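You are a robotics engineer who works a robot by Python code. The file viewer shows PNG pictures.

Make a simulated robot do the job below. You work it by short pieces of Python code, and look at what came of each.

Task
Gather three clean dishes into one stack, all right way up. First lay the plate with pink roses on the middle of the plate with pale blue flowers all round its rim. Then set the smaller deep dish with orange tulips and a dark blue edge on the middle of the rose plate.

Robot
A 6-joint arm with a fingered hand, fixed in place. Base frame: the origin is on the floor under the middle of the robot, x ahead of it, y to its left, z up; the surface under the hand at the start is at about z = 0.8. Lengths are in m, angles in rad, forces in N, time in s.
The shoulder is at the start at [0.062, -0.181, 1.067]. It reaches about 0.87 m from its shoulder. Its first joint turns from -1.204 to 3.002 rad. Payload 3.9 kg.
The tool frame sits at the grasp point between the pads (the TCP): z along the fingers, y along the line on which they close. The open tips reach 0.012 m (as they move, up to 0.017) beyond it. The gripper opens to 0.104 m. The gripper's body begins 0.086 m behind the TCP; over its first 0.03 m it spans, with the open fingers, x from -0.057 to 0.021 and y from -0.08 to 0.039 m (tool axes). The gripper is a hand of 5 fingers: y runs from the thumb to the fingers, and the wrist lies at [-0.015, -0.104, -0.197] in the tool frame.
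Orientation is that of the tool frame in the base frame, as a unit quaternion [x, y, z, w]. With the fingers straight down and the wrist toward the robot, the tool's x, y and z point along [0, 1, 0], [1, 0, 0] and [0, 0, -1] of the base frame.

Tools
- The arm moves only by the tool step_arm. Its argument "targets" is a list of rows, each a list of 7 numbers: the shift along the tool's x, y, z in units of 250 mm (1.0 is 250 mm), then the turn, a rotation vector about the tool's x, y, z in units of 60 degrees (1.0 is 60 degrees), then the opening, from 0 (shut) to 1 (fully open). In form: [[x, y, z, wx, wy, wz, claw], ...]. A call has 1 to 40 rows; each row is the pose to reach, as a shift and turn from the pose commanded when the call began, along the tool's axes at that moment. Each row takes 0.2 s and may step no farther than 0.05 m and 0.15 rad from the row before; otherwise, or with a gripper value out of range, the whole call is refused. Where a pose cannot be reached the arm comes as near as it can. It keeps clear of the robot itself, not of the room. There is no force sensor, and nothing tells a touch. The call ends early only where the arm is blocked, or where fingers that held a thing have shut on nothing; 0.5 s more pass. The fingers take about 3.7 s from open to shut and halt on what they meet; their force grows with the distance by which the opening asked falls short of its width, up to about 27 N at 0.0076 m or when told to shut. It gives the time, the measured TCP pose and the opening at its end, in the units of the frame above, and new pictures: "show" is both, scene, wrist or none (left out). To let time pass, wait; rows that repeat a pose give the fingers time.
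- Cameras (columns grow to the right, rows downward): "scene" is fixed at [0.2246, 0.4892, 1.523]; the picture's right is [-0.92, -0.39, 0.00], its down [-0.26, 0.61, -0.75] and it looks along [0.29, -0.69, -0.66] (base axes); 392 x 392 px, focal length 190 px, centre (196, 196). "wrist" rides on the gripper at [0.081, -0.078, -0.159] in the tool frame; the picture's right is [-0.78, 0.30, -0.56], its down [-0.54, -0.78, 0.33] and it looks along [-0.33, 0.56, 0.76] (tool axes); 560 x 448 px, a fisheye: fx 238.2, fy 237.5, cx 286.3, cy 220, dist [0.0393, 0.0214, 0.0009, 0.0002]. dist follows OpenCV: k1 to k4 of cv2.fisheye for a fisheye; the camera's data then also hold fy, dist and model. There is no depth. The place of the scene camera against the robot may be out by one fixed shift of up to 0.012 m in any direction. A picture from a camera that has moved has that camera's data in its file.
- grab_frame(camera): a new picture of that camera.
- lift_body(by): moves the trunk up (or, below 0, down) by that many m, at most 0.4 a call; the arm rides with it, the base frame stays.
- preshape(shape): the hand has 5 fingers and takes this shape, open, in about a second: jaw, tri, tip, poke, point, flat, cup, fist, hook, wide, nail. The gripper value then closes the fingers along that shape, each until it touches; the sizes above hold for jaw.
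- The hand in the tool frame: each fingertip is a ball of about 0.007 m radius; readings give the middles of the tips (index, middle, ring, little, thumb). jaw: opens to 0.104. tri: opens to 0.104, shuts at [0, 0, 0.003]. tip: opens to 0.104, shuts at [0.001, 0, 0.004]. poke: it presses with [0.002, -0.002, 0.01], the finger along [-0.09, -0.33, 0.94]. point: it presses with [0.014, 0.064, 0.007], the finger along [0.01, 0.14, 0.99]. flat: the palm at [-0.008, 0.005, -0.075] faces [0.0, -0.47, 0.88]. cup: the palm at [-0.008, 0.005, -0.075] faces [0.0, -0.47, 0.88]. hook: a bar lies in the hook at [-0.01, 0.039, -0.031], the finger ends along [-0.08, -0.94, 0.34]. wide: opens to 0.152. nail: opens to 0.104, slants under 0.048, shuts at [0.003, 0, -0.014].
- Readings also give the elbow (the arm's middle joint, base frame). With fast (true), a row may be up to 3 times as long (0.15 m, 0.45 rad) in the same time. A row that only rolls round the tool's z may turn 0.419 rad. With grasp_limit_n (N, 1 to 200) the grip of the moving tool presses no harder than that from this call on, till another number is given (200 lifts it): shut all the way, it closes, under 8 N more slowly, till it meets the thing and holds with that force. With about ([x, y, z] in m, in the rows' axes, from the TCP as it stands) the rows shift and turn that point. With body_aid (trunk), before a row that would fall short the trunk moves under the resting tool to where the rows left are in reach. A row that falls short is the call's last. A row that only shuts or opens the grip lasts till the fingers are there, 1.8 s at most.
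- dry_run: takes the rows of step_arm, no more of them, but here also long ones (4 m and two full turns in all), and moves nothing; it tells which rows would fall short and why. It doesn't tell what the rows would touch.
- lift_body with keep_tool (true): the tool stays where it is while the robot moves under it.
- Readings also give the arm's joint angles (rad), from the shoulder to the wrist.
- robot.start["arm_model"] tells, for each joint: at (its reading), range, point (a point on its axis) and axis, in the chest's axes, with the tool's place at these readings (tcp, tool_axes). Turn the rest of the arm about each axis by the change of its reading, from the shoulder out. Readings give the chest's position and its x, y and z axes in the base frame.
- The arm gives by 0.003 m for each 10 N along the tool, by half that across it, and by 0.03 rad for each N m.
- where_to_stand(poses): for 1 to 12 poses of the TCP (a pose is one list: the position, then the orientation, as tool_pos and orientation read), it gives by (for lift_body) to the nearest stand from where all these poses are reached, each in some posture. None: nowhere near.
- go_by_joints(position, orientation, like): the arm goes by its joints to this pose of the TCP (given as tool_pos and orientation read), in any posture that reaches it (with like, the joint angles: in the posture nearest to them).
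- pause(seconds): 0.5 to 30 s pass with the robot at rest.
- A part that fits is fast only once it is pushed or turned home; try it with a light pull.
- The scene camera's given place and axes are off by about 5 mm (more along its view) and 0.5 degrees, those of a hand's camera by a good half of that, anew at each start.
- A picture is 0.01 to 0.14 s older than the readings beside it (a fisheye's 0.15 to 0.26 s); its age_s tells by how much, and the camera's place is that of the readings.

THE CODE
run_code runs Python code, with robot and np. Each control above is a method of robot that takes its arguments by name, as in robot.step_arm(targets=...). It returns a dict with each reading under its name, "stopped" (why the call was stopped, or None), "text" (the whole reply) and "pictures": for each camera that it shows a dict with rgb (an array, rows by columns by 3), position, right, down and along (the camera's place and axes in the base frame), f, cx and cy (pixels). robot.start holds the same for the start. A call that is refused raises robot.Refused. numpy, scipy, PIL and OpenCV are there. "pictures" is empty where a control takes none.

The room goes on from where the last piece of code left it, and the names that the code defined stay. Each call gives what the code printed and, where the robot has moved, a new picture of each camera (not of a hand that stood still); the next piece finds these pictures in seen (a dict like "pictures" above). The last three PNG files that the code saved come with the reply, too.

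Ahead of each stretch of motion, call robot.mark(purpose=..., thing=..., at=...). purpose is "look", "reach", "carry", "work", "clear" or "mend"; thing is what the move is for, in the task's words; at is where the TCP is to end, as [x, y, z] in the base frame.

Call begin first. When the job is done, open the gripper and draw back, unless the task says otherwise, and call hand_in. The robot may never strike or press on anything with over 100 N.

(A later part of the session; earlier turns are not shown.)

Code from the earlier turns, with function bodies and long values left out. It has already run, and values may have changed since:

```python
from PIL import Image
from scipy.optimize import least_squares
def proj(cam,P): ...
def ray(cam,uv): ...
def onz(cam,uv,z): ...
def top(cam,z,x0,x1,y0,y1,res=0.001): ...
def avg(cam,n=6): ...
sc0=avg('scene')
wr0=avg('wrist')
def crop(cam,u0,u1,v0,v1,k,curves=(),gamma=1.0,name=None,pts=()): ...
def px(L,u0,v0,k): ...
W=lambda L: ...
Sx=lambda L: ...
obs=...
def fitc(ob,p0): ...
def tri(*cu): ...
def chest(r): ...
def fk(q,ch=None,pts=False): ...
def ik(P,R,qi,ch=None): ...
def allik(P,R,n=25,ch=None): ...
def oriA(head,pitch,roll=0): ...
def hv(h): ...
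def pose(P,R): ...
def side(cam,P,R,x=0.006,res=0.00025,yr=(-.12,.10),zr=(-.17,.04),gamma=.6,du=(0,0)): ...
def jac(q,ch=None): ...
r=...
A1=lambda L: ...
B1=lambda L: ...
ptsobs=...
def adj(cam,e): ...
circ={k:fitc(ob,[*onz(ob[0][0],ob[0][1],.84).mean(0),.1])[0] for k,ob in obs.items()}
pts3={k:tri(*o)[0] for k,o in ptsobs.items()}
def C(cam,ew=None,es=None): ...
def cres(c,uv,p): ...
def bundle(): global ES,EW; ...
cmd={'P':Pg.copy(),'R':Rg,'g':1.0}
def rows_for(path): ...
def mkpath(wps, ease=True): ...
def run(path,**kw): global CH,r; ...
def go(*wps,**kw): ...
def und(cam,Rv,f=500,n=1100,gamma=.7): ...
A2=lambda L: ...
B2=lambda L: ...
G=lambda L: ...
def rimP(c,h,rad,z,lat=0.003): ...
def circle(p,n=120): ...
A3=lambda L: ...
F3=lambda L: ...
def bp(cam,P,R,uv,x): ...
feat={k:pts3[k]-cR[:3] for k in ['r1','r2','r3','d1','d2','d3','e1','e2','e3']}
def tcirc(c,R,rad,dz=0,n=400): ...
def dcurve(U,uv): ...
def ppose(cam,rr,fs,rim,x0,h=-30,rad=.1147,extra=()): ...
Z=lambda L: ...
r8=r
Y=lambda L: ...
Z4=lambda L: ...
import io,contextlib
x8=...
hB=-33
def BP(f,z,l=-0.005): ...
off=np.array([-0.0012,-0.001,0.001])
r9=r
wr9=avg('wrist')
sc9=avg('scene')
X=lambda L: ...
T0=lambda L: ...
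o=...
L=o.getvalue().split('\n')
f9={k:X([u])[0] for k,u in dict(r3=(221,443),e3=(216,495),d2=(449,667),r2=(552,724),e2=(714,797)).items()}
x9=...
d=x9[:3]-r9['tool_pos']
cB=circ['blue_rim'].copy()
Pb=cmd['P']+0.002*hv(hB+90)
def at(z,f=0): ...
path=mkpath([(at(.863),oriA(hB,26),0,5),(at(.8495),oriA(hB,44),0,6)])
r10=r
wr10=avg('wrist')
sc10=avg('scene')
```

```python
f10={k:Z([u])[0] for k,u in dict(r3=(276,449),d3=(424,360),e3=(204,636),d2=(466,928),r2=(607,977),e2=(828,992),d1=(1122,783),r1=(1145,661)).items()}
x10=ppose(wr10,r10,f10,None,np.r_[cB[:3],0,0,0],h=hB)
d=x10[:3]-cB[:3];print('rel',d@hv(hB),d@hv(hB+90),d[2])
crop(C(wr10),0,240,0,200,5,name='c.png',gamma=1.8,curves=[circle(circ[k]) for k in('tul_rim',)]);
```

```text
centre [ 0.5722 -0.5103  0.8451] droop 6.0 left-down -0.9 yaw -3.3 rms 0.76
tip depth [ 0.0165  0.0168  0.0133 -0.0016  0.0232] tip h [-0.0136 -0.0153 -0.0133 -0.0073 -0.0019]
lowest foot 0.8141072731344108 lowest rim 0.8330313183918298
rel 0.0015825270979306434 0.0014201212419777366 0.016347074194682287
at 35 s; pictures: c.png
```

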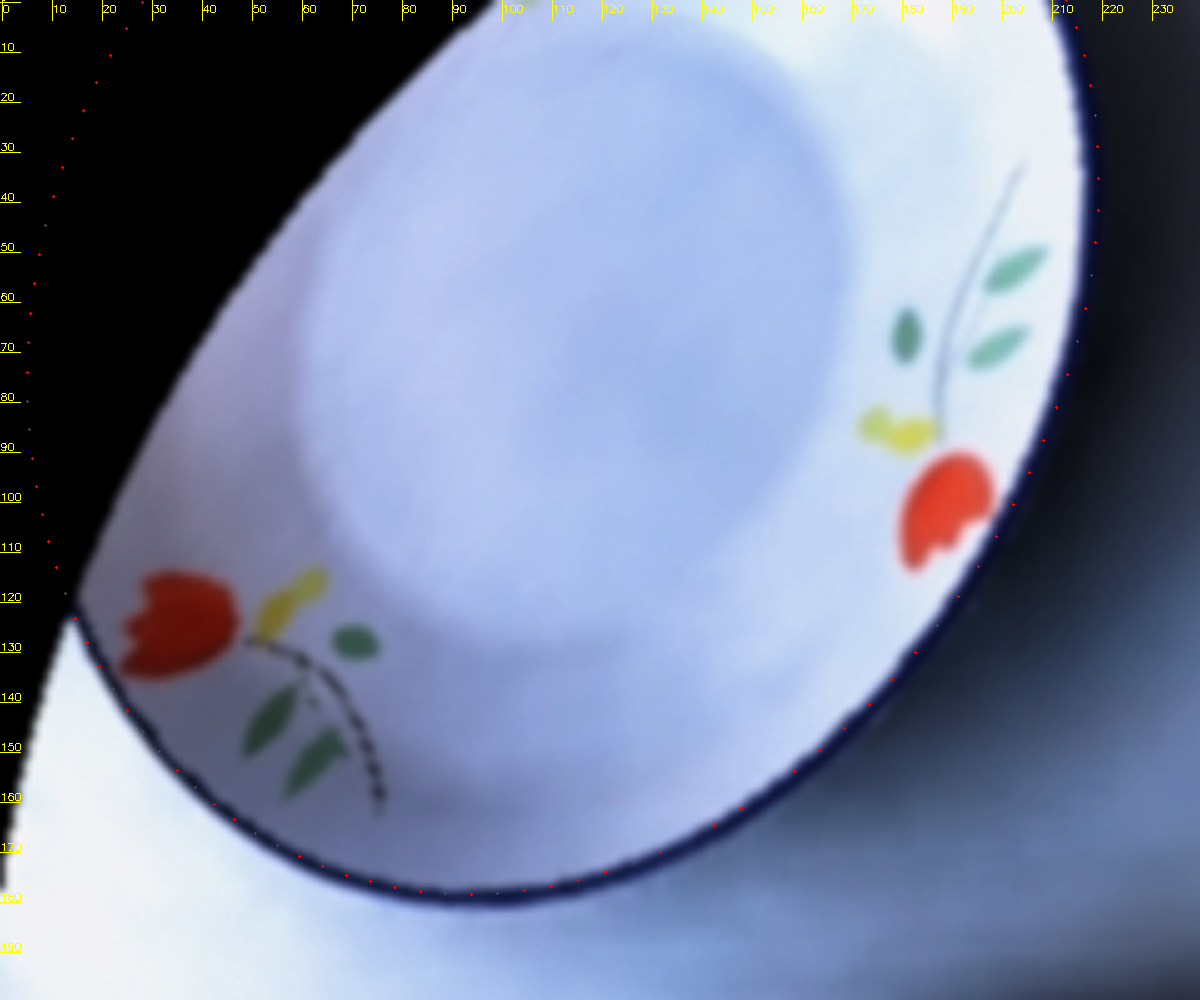

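```python
robot.mark(purpose='clear',thing='plate with pink roses',at=[float(v) for v in at(.849,-.034)])
run([(at(.8488),oriA(hB,44),.14)]*3+[(at(.8488,-f),oriA(hB,44),.14) for f in (.006,.018,.029,.034)])
r11=r;wr11=avg('wrist');sc11=avg('scene')
crop(C(wr11),90,370,175,410,5,name='a.png',gamma=1.5,curves=[circle(circ[k]) for k in('blue_rim',)]);
crop(sc11,170,270,130,195,12,name='b.png',gamma=1);
```

```text
t: 37.8
tool_pos: [0.4618, -0.4478, 0.8519]
orientation: [-0.439, 0.809, -0.343, 0.188]
width: 0.0143
shape: jaw
fingertips: [[0.0069, 0.0138, 0.0031], [-0.0116, 0.0141, 0.0038], [-0.0267, 0.0158, 0.0002], [-0.0427, 0.0176, -0.0123], [-0.0005, -0.0131, 0.0032]]
joint angles: [0.246, 0.436, 0.0, 1.576, 0.351, -1.679, -2.578]
elbow: [0.11, -0.3232, 1.0178]
joints allow a turn about the tool's z of: [2.094, -0.349]
trunk travel left (down, up): [-0.402, 0.055]
chest position: [-0.0272, -0.004, 1.298]
chest axes: [[1.0, 0.0, -0.0098], [0.0, 1.0, 0.0032], [0.0098, -0.0032, 0.9999]]
stopped None err [-0.0026 -0.0025  0.0031] [ 0.0008 -0.0027  0.0016]
at 38 s; pictures: scene, wrist, a.png, b.png
```

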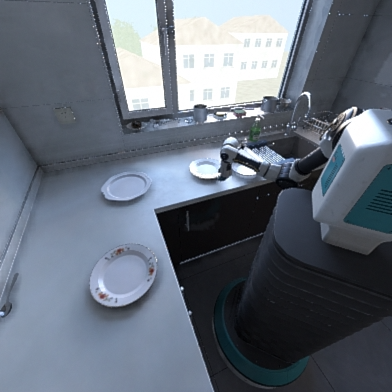

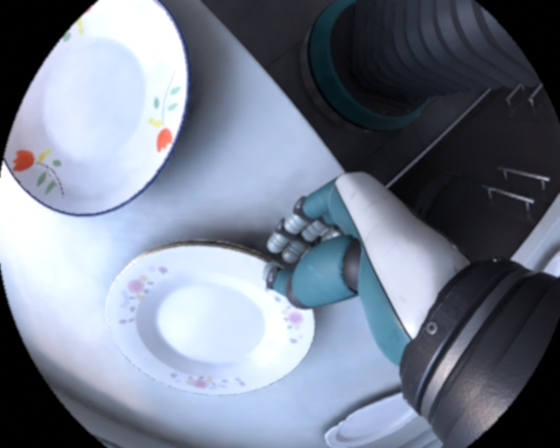

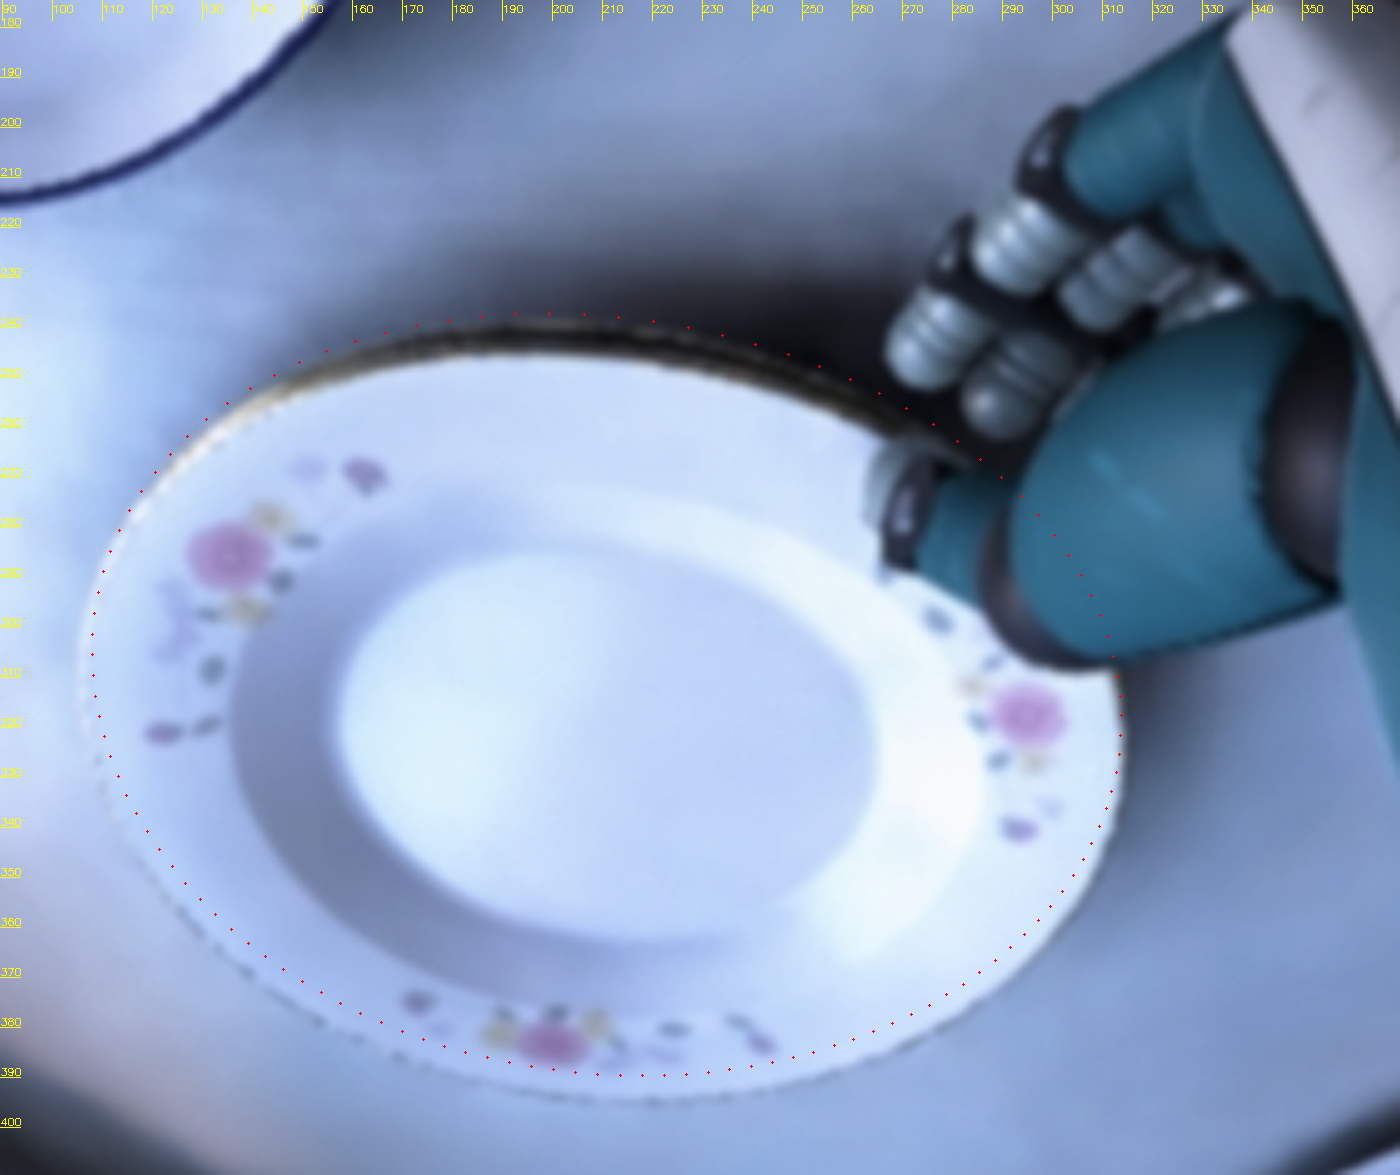

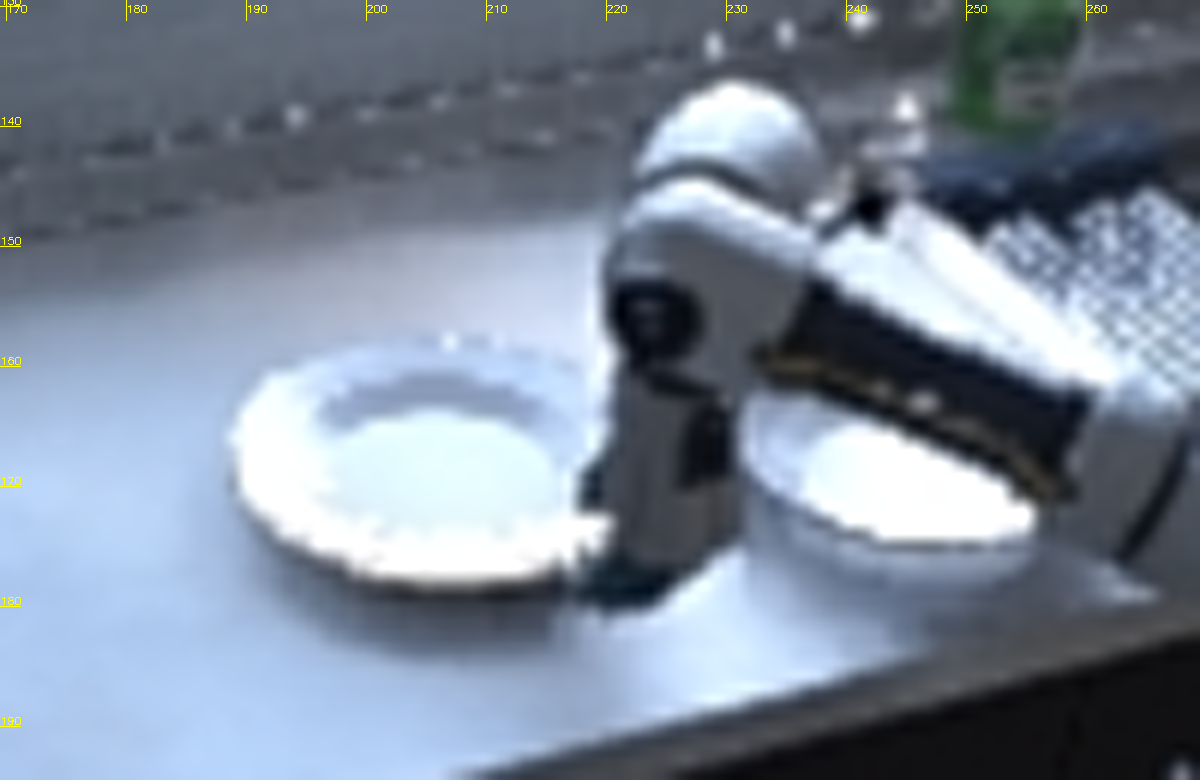

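```python
f11={k:Z([u])[0] for k,u in dict(r3=(230,557),d3=(365,474),e3=(163,734),d2=(417,1002),r2=(553,1044),e2=(762,1044),d1=(1019,830),r1=(1028,714)).items()}
x11=ppose(wr11,r11,f11,None,np.r_[cB[:3],0,0,0],h=hB)
d=x11[:3]-cB[:3];print('rel',d@hv(hB),d@hv(hB+90),d[2])
V=lambda L:px(L,0,0,5)
for k,u in dict(t1=(356,642),t2=(182,625),t3=(943,503),t4=(907,336),t5=(270,720),t6=(316,762)).items(): ptsobs[k].append((wr10,V([u])[0]))
ptsobs['t7']=[(wr9,Y([(1006,52)])[0]),(wr10,V([(1015,270)])[0])];ptsobs['t8']=[(wr9,Y([(1005,146)])[0]),(wr10,V([(997,348)])[0])]
ptsobs['t9']=[(wr9,Y([(477,344)])[0]),(wr10,V([(312,584)])[0])]
obs['tul_rim'].append((wr10,V([(72,620),(120,710),(200,800),(300,868),(400,901),(490,909),(600,890),(720,835),(830,755),(920,655),(1000,525),(1060,380),(1093,230),(1090,110),(1062,10)])))
crop(C(wr11),0,220,0,225,5,name='c.png',gamma=2.2,curves=[circle(circ[k]) for k in('tul_rim',)]);
crop(sc0,222,270,152,190,24,name='b.png',gamma=1);
```

```text
centre [ 0.5715 -0.5109  0.8357] droop -0.2 left-down 0.9 yaw -3.3 rms 0.75
tip depth [-0.0197 -0.0188 -0.0239 -0.037  -0.0004] tip h [0.0043 0.004  0.0055 0.0133 0.0237]
lowest foot 0.8102033093527539 lowest rim 0.8338552140190322
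rel 0.001311267010870946 0.00052174246855404 0.006976369876445898
at 38 s; pictures: c.png, b.png
```

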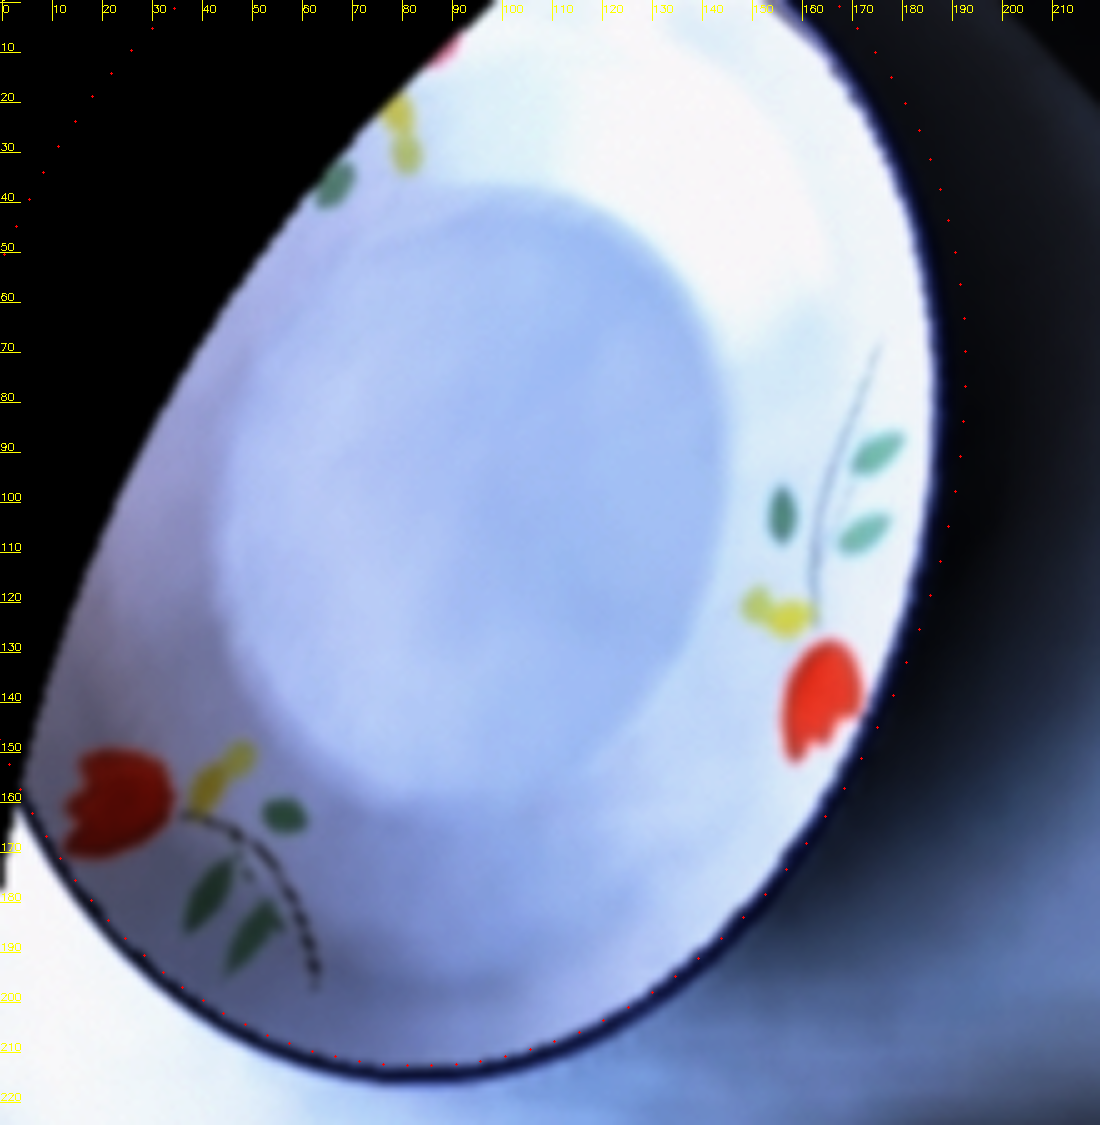

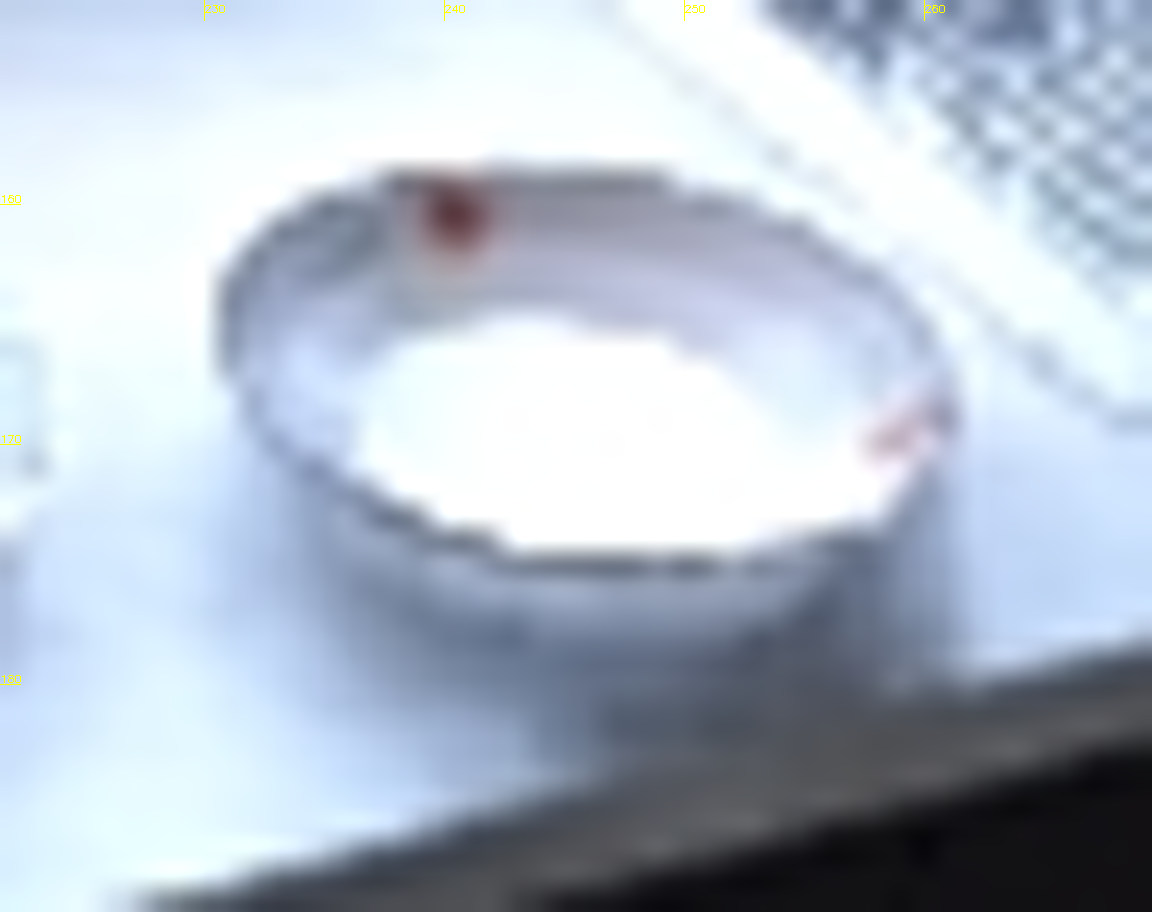

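```python
for k,u in dict(t1=(285,815),t2=(120,802),t3=(818,693),t4=(782,515),t5=(208,897),t6=(254,936),t7=(876,453),t8=(863,534),t9=(241,757)).items(): ptsobs[k].append((wr11,V([u])[0]))
ptsobs['t10']=[(wr10,V([(875,424)])[0]),(wr11,V([(757,605)])[0]),(wr9,Y([(921,203)])[0])]
obs['tul_rim'].append((wr11,V([(25,815),(80,900),(170,990),(280,1052),(420,1077),(550,1055),(670,998),(770,903),(860,755),(918,590),(940,420),(925,260),(875,115),(800,18)])))
obs['tul_bot']=[obs['tul_bot'][0],obs['tul_bot'][2],(wr11,V([(420,195),(520,185),(620,222),(695,315),(727,440),(712,590),(640,725),(500,800),(390,805),(290,750),(225,640),(215,520),(245,380)])),(wr10,V([(690,25),(790,90),(848,200),(845,350),(780,510),(640,630),(520,642),(400,595),(315,480),(296,350),(325,220)]))]
obs['tul_rim'][1]=(sc0,px([(230,310),(290,222),(400,182),(560,178),(720,205),(860,275),(930,350),(945,420),(870,530),(680,566),(540,562),(400,520),(290,455),(240,385)],222,152,24))
with contextlib.redirect_stdout(io.StringIO()) as o: bundle()
L=o.getvalue().split('\n');print('\n'.join(L[:11]))
for k in ['t%d'%i for i in range(1,11)]: print(k,np.hypot(*(pts3[k][:2]-circ['tul_rim'][:2])).round(4),pts3[k])
cT=circ['tul_rim'].copy()
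for p in (30,40,50):
  for h in (-55,-65,-75,-85):
    print(p,h,*ik(rimP(cT,h,.085,.832),oriA(h,p),[0,.7,0,1.8,.5,-1.6,-1.9]),*ik(rimP(cT,h,.125,.85),oriA(h,p),[0,.7,0,1.8,.5,-1.6,-1.9]))
for p in (10,20,30):
  for h in (-55,-65,-75,-85):
    print('lift',p,h,*ik(rimP(cT,h,.085,.89),oriA(h,p),[0,.7,0,1.8,.5,-1.6,-1.9]))
```

```text
rms 1.211430911668885 
EW [ 0.0042  0.0036  0.0017  0.0021  0.0033 -0.0086] [0.0004 0.0004 0.0005 0.0009 0.0009 0.0011] 
ES [-0.0003  0.0022  0.0005 -0.004  -0.001  -0.0169]
rose_rim [ 0.7472 -0.3584  0.8263  0.115 ] [0.0011 0.0004 0.0009 0.0005]
rose_bot [ 0.7488 -0.3583  0.8061  0.0634] [0.0025 0.0008 0.0022 0.0006]
rose_in [ 0.7473 -0.3569  0.8211  0.0838] [0.0026 0.0009 0.002  0.0008]
blue_rim [ 0.5707 -0.5103  0.8275  0.1147] [0.0005 0.0006 0.0006 0.0002]
blue_bot [ 0.5718 -0.5154  0.8041  0.0646] [0.0012 0.0025 0.0025 0.0008]
tul_rim [ 0.3368 -0.6194  0.8367  0.0984] [0.0005 0.0007 0.0006 0.0005]
tul_bot [ 0.337  -0.6173  0.8149  0.0545] [0.0006 0.0013 0.0015 0.0005]
blue_in [ 0.571  -0.5113  0.82    0.0848] [0.0013 0.0025 0.0024 0.001 ]
t1 0.0655 [ 0.3904 -0.657   0.8155]
t2 0.0846 [ 0.3852 -0.6888  0.8267]
t3 0.0859 [ 0.3722 -0.5411  0.8266]
t4 0.0662 [ 0.3417 -0.5533  0.8138]
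t5 0.0824 [ 0.4033 -0.6679  0.8271]
t6 0.0846 [ 0.4112 -0.6595  0.8252]
t7 0.0847 [ 0.3335 -0.5348  0.824 ]
t8 0.0839 [ 0.3464 -0.5361  0.8237]
t9 0.0638 [ 0.3792 -0.667   0.8153]
t10 0.0655 [ 0.3569 -0.5571  0.8139]
30 -55 [-0.5596  0.9581  0.      1.9053  0.4021 -1.1191 -1.7222] 1.527488509182181e-13 [-0.7431  1.0884  0.      2.0716  0.3552 -1.1118 -1.4904] 1.7808254856606623e-09
30 -65 [-0.3643  0.7807  0.      1.8565  0.3244 -1.3291 -1.7232] 2.4653309924259525e-14 [-0.4416  0.7735  0.      2.0186  0.2825 -1.417  -1.6439] 8.3746478354998e-11
30 -75 [-0.1979  0.6505  0.      1.7727  0.2359 -1.4753 -1.683 ] 6.374270408399886e-14 [-0.2332  0.5937  0.      1.919   0.1745 -1.5895 -1.6547] 7.1342540144913825e-12
30 -85 [-0.0477  0.5579  0.      1.6595  0.1559 -1.5727 -1.616 ] 2.7236605755566746e-09 [-0.0588  0.4818  0.      1.7858  0.0802 -1.6892 -1.6083] 2.522982155313599e-08
40 -55 [-0.5464  1.1057  0.      1.888   0.7242 -1.1219 -1.7773] 2.605801842337241e-10 [-0.8326  1.384   0.      2.0517  0.6803 -0.9509 -1.4044] 0.006013447205237261
40 -65 [-0.3493  0.9193  0.      1.8437  0.6324 -1.3421 -1.7409] 3.3112702493731147e-12 [-0.4656  0.9835  0.      2.0207  0.6247 -1.3651 -1.5829] 7.267040834699714e-13
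40 -75 [-0.1892  0.7838  0.      1.7716  0.54   -1.4914 -1.6765] 8.672156648677277e-12 [-0.2416  0.7657  0.      1.9339  0.5094 -1.5843 -1.5879] 1.1525429364559932e-09
40 -85 [-0.0474  0.6835  0.      1.6743  0.4555 -1.5899 -1.5983] 7.463403778393635e-11 [-0.0669  0.6293  0.      1.8166  0.4042 -1.7042 -1.5432] 9.763852741763511e-14
50 -55 [-0.4549  1.1572  0.      1.8134  1.0101 -1.1975 -1.9268] 1.4911231027225066e-11 [-0.7503  1.456   0.      1.9856  1.0504 -0.9433 -1.619 ] 0.009264415092542527
50 -65 [-0.2955  1.0081  0.      1.7764  0.913  -1.3677 -1.8208] 3.4070460148274433e-12 [-0.4659  1.152   0.      1.9705  0.955  -1.2847 -1.613 ] 4.24077159295555e-09
50 -75 [-0.1594  0.8915  0.      1.7184  0.8255 -1.4893 -1.7141] 2.616660968870787e-11 [-0.2424  0.9249  0.      1.899   0.8333 -1.524  -1.57  ] 4.101909092071006e-13
50 -85 [-0.036   0.7991  0.      1.6402  0.7457 -1.5731 -1.6091] 2.875344261846827e-09 [-0.0754  0.7802  0.      1.8023  0.7275 -1.656  -1.5003] 8.670656592134571e-14
lift 10 -55 [-0.6761  0.9034  0.      1.995  -0.1058 -1.1199 -1.473 ] 6.072397946508566e-14
lift 10 -65 [-0.4253  0.6643  0.      1.9429 -0.1573 -1.3322 -1.6331] 6.701614604808551e-10
lift 10 -75 [-0.2275  0.514   0.      1.8406 -0.2478 -1.4822 -1.6672] 5.636239246122859e-12
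lift 10 -85 [-0.0547  0.4206  0.      1.7021 -0.3298 -1.5892 -1.6347] 8.648467574784406e-10
lift 20 -55 [-0.8723  1.3147  0.      2.0493  0.199  -1.0314 -1.1825] 0.002797867464585198
lift 20 -65 [-0.4556  0.8537  0.      2.0099  0.1669 -1.3825 -1.5745] 3.214568982649007e-10
lift 20 -75 [-0.232   0.6531  0.      1.9112  0.0568 -1.5673 -1.6375] 5.750943831097769e-14
lift 20 -85 [-0.0539  0.532   0.      1.7795 -0.0448 -1.6795 -1.6199] 9.695709485249078e-12
lift 30 -55 [-0.7741  1.3565  0.      2.0349  0.5076 -1.0342 -1.3501] 0.016792667059515032
lift 30 -65 [-0.532   1.1255  0.      2.0369  0.5256 -1.2979 -1.4503] 3.674100377780772e-12
lift 30 -75 [-0.2498  0.8319  0.      1.9467  0.3948 -1.5773 -1.56  ] 5.493484425885725e-09
lift 30 -85 [-0.0622  0.6758  0.      1.8272  0.2755 -1.7186 -1.5547] 6.602402403830368e-11
at 38 s; pictures: none, as the robot has not moved
```

```python
cmd['P']=cmd['P']+[-0.0015,-0.002,0.003]
hT=-72;cT=np.array([.336,-.619,.838,.098])
robot.mark(purpose='reach',thing='deep dish with orange tulips',at=[float(v) for v in rimP(cT,hT,.082,.831)])
path=mkpath([(np.array([.385,-.462,.862]),oriA(-53,41),.22,6),(rimP(cT,hT,.118,.850,.005),oriA(hT,41),.22,7)])
dr=robot.dry_run(targets=rows_for(path+[(rimP(cT,hT,.082,.831,.005),oriA(hT,41),.22),(rimP(cT,hT,.082,.89,.005),oriA(hT,20),.22)]));print(dr['text'])
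if 'every row is in reach' in dr['text']:
    run(path)
    r12=r;wr12=avg('wrist');sc12=avg('scene')
    crop(C(wr12),110,360,175,400,5,name='a.png',gamma=1.5,curves=[circle(cT)]);
    crop(sc12,180,290,130,200,11,name='b.png',gamma=1);
```

```text
every row is in reach
fingertips at the last pose, as now bent (base frame): [[0.299, -0.542, 0.875], [0.315, -0.537, 0.875], [0.329, -0.528, 0.874], [0.341, -0.512, 0.876], [0.307, -0.549, 0.9]]
t: 41.6
tool_pos: [0.293, -0.5081, 0.8478]
orientation: [-0.142, 0.9, -0.407, 0.065]
width: 0.0214
shape: jaw
fingertips: [[0.006, 0.0185, 0.0038], [-0.01, 0.0185, 0.0035], [-0.0271, 0.0189, 0.0004], [-0.0433, 0.0207, -0.012], [0.0001, -0.019, 0.0028]]
joint angles: [-0.328, 0.871, 0.0, 1.963, 0.599, -1.497, -1.573]
elbow: [-0.0291, -0.435, 1.0896]
joints allow a turn about the tool's z of: [0.524, -1.222]
trunk travel left (down, up): [-0.402, 0.055]
chest position: [-0.0281, -0.0064, 1.2984]
chest axes: [[1.0, 0.0, -0.0088], [0.0, 1.0, 0.0037], [0.0088, -0.0037, 1.0]]
stopped None err [-0.0018  0.0002 -0.0022] [-0.0056 -0.0005  0.0014]
at 42 s; pictures: scene, wrist, a.png, b.png
```

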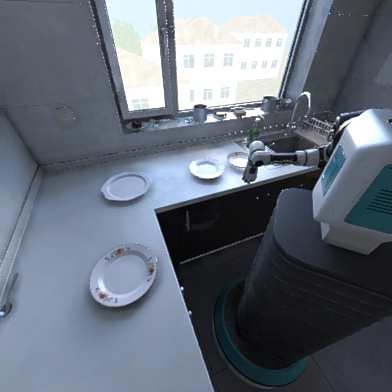

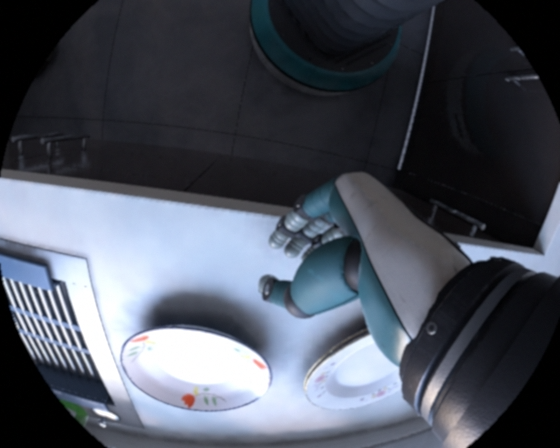

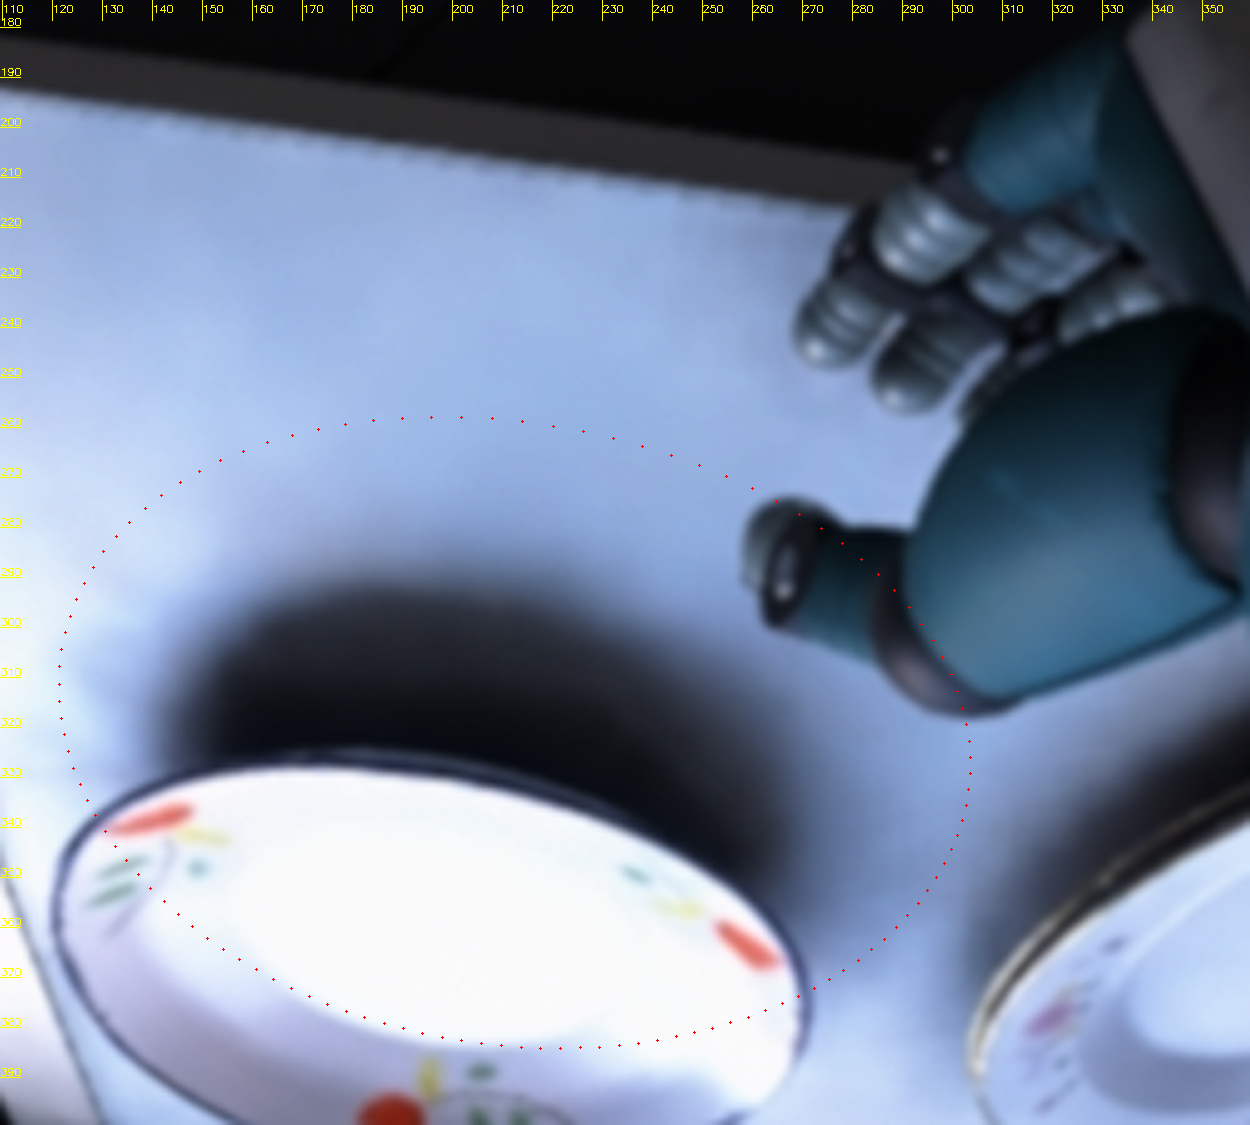

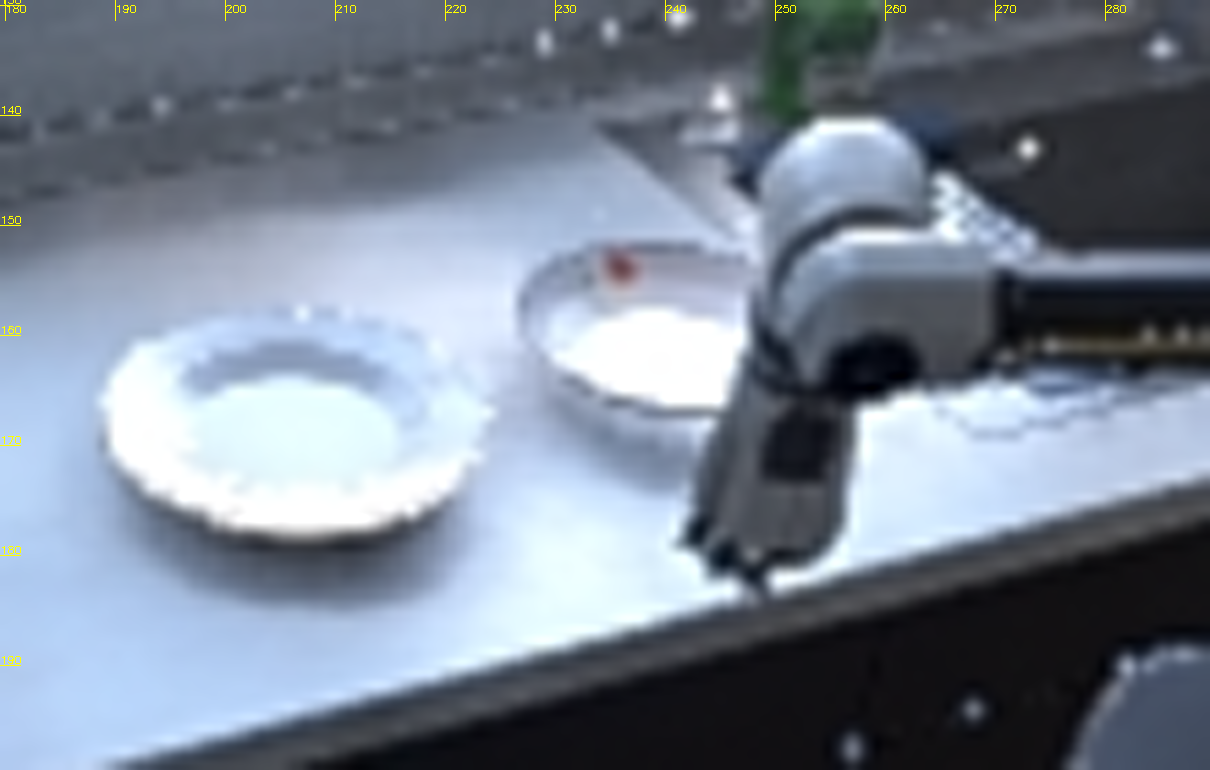

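```python
def jpath(path,q=None,show=True):
    q=np.array(r['joint angles'] if q is None else q);out=[]
    for P,R,g in path:
        q2,e=ik(P,R,q);s=np.linalg.svd(jac(q2))[1][-1]
        if show: print(P,q2.round(2),'step',np.abs(q2-q).max().round(2),'err',round(e,4),'smin',s.round(3))
        q=q2;out.append(q)
    return out
jpath(path,r11['joint angles'])
crop(C(wr12),110,290,310,425,7,name='a.png',gamma=1.5);
crop(C(wr12),290,420,310,425,8,name='b.png',gamma=1.5,curves=[circle(np.r_[x11[:3],.1147]),circle(cB)]);
Image.fromarray(np.vstack([crop(s,90,310,105,205,6) for s in (sc0,sc12)])).save('c.png')
```

```text
[ 0.4589 -0.4479  0.8526] [ 0.25  0.43  0.    1.57  0.34 -1.68 -2.56] step 0.02 err 0.0 smin 0.112
[ 0.4485 -0.4496  0.8544] [ 0.21  0.44  0.    1.62  0.34 -1.68 -2.5 ] step 0.07 err 0.0 smin 0.11
[ 0.4337 -0.452   0.8569] [ 0.16  0.46  0.    1.68  0.34 -1.69 -2.41] step 0.09 err 0.0 smin 0.107
[ 0.4167 -0.4551  0.8594] [ 0.11  0.48  0.    1.74  0.34 -1.69 -2.3 ] step 0.1 err 0.0 smin 0.102
[ 0.3998 -0.4585  0.8612] [ 0.06  0.51  0.    1.79  0.35 -1.7  -2.2 ] step 0.1 err 0.0 smin 0.096
[ 0.385 -0.462  0.862] [ 0.02  0.53  0.    1.83  0.37 -1.7  -2.12] step 0.09 err 0.0 smin 0.091
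[ 0.3705 -0.4672  0.8613] [-0.02  0.57  0.    1.86  0.39 -1.69 -2.03] step 0.08 err 0.0 smin 0.087
[ 0.3539 -0.4748  0.8596] [-0.08  0.62  0.    1.89  0.43 -1.67 -1.94] step 0.09 err 0.0 smin 0.081
[ 0.3368 -0.4837  0.8573] [-0.14  0.68  0.    1.91  0.47 -1.64 -1.84] step 0.1 err 0.0 smin 0.075
[ 0.3208 -0.4927  0.8547] [-0.2   0.74  0.    1.93  0.51 -1.6  -1.75] step 0.09 err 0.0 smin 0.069
[ 0.3074 -0.5006  0.8524] [-0.25  0.8   0.    1.94  0.55 -1.56 -1.67] step 0.08 err 0.0 smin 0.064
[ 0.2982 -0.5062  0.8507] [-0.29  0.84  0.    1.95  0.58 -1.53 -1.61] step 0.06 err 0.0 smin 0.061
[ 0.2948 -0.5083  0.85  ] [-0.31  0.85  0.    1.95  0.59 -1.51 -1.59] step 0.02 err 0.0 smin 0.059
at 42 s; pictures: a.png, b.png, c.png
```

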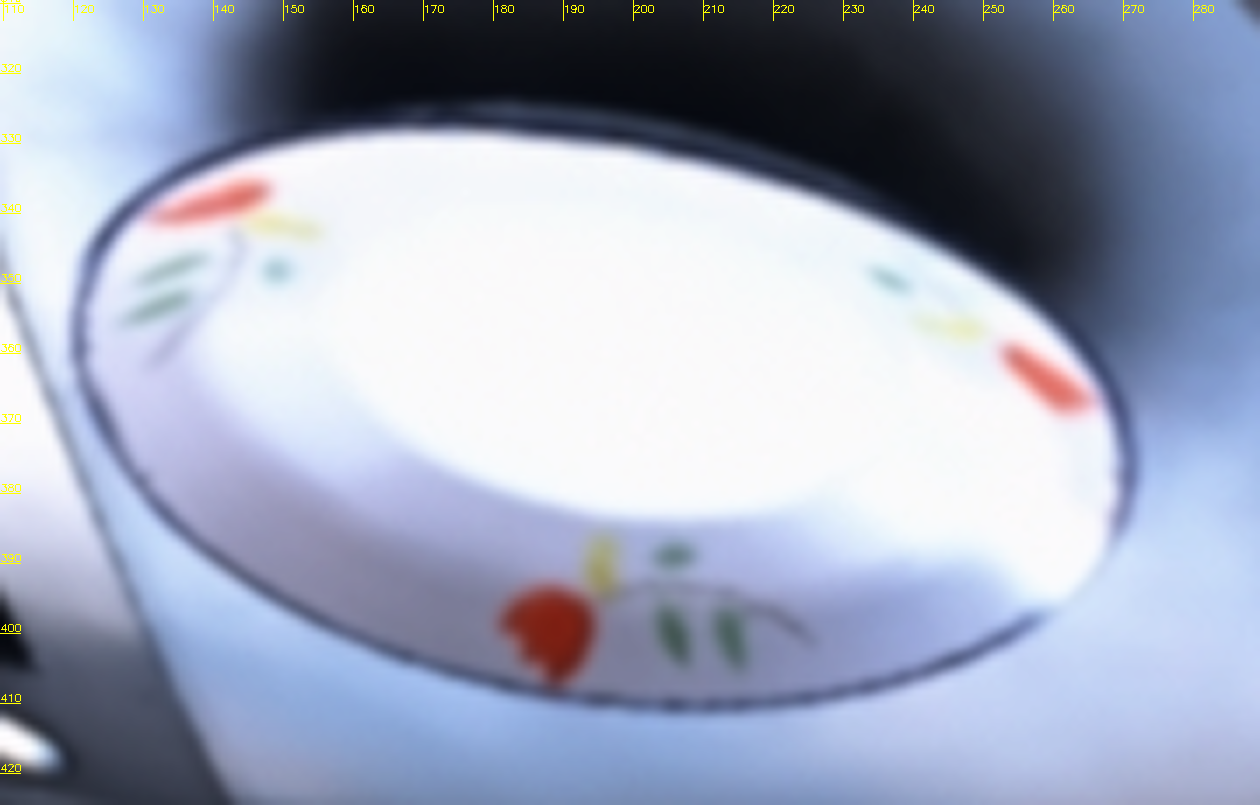

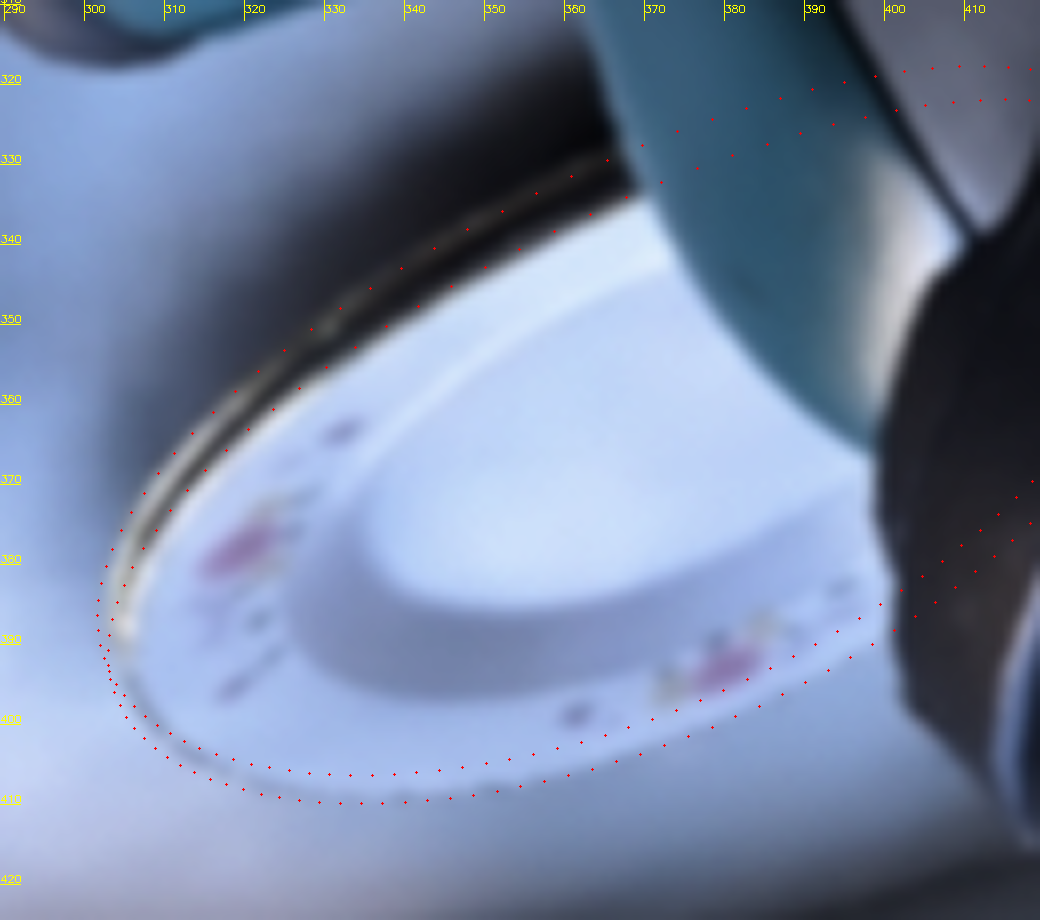

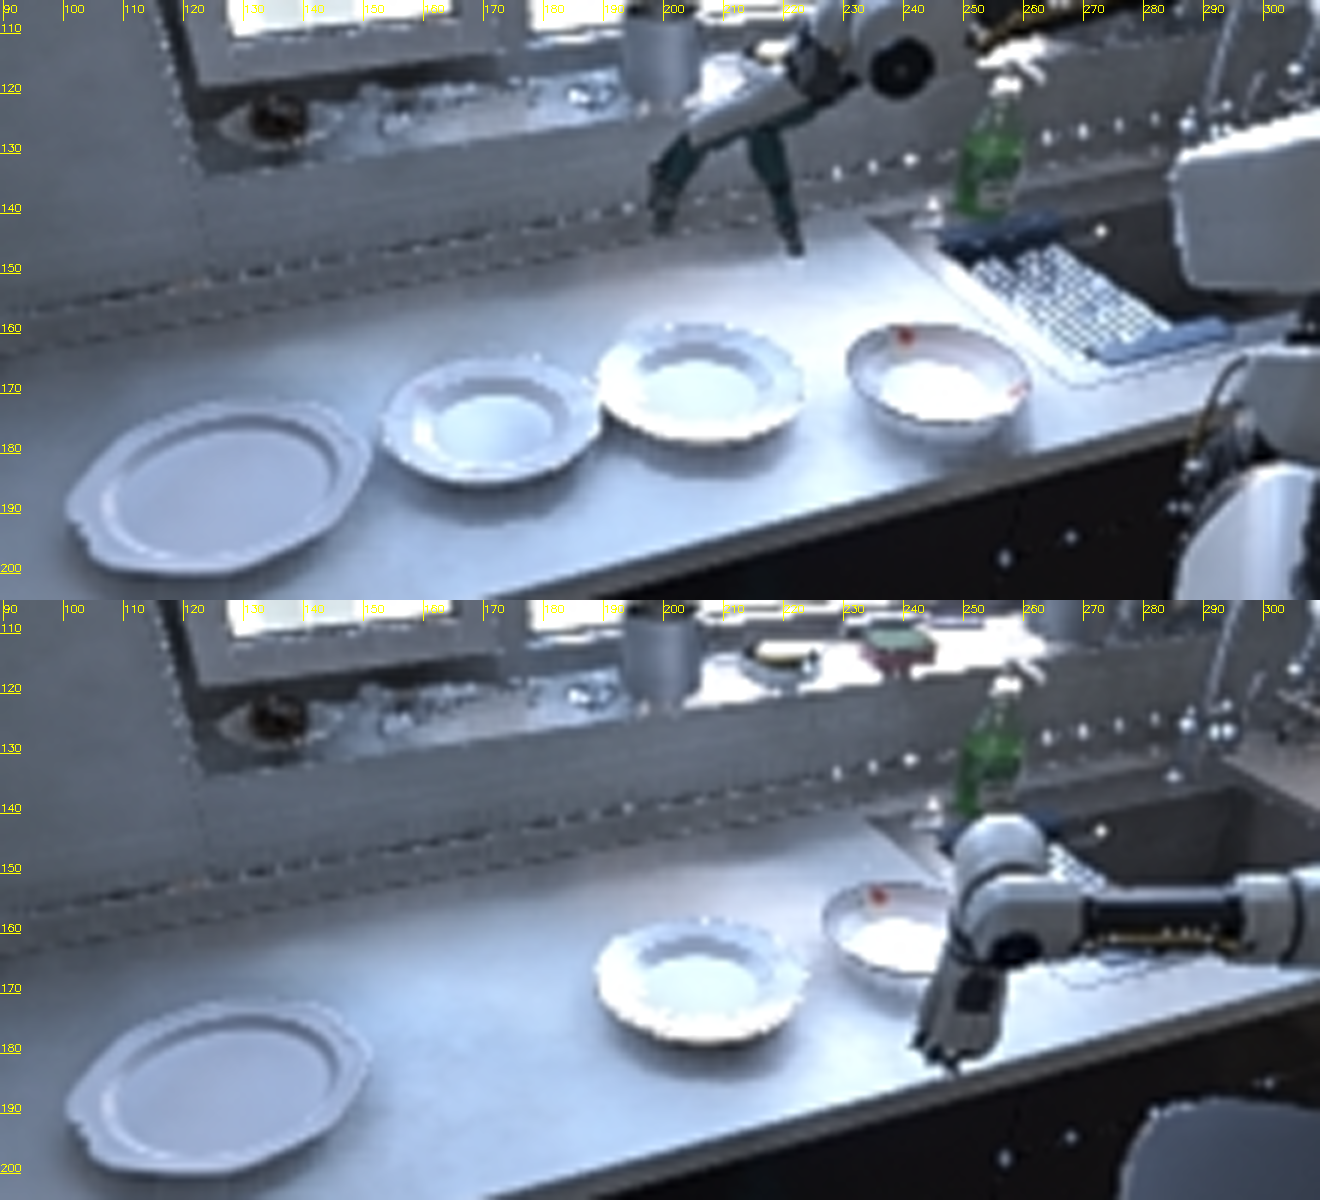

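```python
U=lambda L:px(L,110,310,7)
rim12=U([(77,345),(92,260),(150,188),(250,142),(400,121),(550,126),(700,152),(850,200),(980,268),(1080,350),(1125,430),(1125,510),(1040,618),(900,682),(700,708),(550,696),(400,653),(250,570),(140,480),(92,405)])
print(fitc([(C(wr12),rim12)],[.35,-.7,.838,.098]))
for z in (.835,.838,.841):
    P=onz(C(wr12),rim12,z);s=least_squares(lambda p:np.hypot(P[:,0]-p[0],P[:,1]-p[1])-p[2],[.35,-.7,.1]);print(z,s.x,s.fun.std())
rs12=px([(520,300),(545,265),(600,247),(680,245),(740,252),(530,345),(580,385),(650,407),(710,412)],180,130,11)
P=onz(C(sc12),rs12,.838);s=least_squares(lambda p:np.hypot(P[:,0]-p[0],P[:,1]-p[1])-.098,[.35,-.7]);print('scene',s.x)
P=onz(C(sc0),obs['tul_rim'][1][1],.838);s=least_squares(lambda p:np.hypot(P[:,0]-p[0],P[:,1]-p[1])-.098,[.35,-.7]);print('scene before',s.x)
for i in range(1,11): feat['t%d'%i]=pts3['t%d'%i]-circ['tul_rim'][:3]
f12={k:U([u])[0] for k,u in dict(t1=(675,555),t2=(550,632),t3=(1046,380),t4=(888,279),t5=(673,635),t6=(731,638)).items()}
x12=ppose(wr12,r12,f12,rim12,np.r_[.355,-.70,.838,0,0,0],h=hT,rad=.098)
```

```text
(array([ 0.1999, -0.4661,  1.0114,  0.    ]), np.float64(1.4844518379919652e-09))
0.835 [ 0.3874 -0.6985  0.0992] 0.0011088738891668975
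0.838 [ 0.3842 -0.6945  0.0975] 0.001090014973508511
0.841 [ 0.381  -0.6906  0.0958] 0.001071156057850116
scene [ 0.3887 -0.6992]
scene before [ 0.3351 -0.6155]
centre [ 0.385  -0.6967  0.8367] droop 0.1 left-down -0.9 yaw 0.2 rms 0.31
tip depth [-0.122  -0.1203 -0.122  -0.1329 -0.0974] tip h [-0.005  -0.005  -0.0035  0.0031  0.0238]
lowest foot 0.8112416865071732 lowest rim 0.8352096710842196
at 42 s; pictures: none, as the robot has not moved
```

```python
cmd['P']=cmd['P']+[-0.001,0,-0.002]
hT=-66;cT=np.array([.385,-.696,.838,.098])
robot.mark(purpose='reach',thing='deep dish with orange tulips',at=[float(v) for v in rimP(cT,hT,.082,.831,.005)])
path=mkpath([(rimP(cT,hT,.112,.847,.005),oriA(hT,41),.22,7)])
jpath(path[-1:]+[(rimP(cT,hT,.082,.831,.005),oriA(hT,41),.22),(rimP(cT,hT,.082,.90,.005),oriA(hT,20),.22)])
run(path)
r13=r;wr13=avg('wrist');sc13=avg('scene')
crop(C(wr13),110,360,175,400,5,name='a.png',gamma=1.5,curves=[circle(cT)]);
```

```text
[ 0.3349 -0.5957  0.847 ] [-0.13  0.91  0.    1.62  0.7  -1.39 -1.92] step 0.35 err 0.0 smin 0.07
[ 0.3471 -0.6231  0.831 ] [-0.    0.84  0.    1.44  0.66 -1.37 -2.06] step 0.19 err 0.0 smin 0.079
[ 0.3471 -0.6231  0.9   ] [-0.23  0.9   0.    1.73  0.31 -1.3  -1.74] step 0.35 err 0.0 smin 0.067
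t: 43.4
tool_pos: [0.3348, -0.594, 0.8473]
orientation: [-0.189, 0.891, -0.404, 0.086]
width: 0.0214
shape: jaw
fingertips: [[0.006, 0.0185, 0.0038], [-0.01, 0.0185, 0.0035], [-0.0271, 0.0189, 0.0004], [-0.0433, 0.0207, -0.012], [0.0001, -0.019, 0.0028]]
joint angles: [-0.148, 0.925, 0.0, 1.648, 0.717, -1.388, -1.899]
elbow: [0.0112, -0.4452, 1.1001]
joints allow a turn about the tool's z of: [0.873, -1.047]
trunk travel left (down, up): [-0.402, 0.055]
chest position: [-0.0285, -0.006, 1.2988]
chest axes: [[1.0, 0.0, -0.0091], [0.0, 1.0, 0.0041], [0.0091, -0.0041, 0.9999]]
stopped None err [-0.0001  0.0017  0.0003] [-0.0037  0.0001  0.0008]
at 43 s; pictures: scene, wrist, a.png
```

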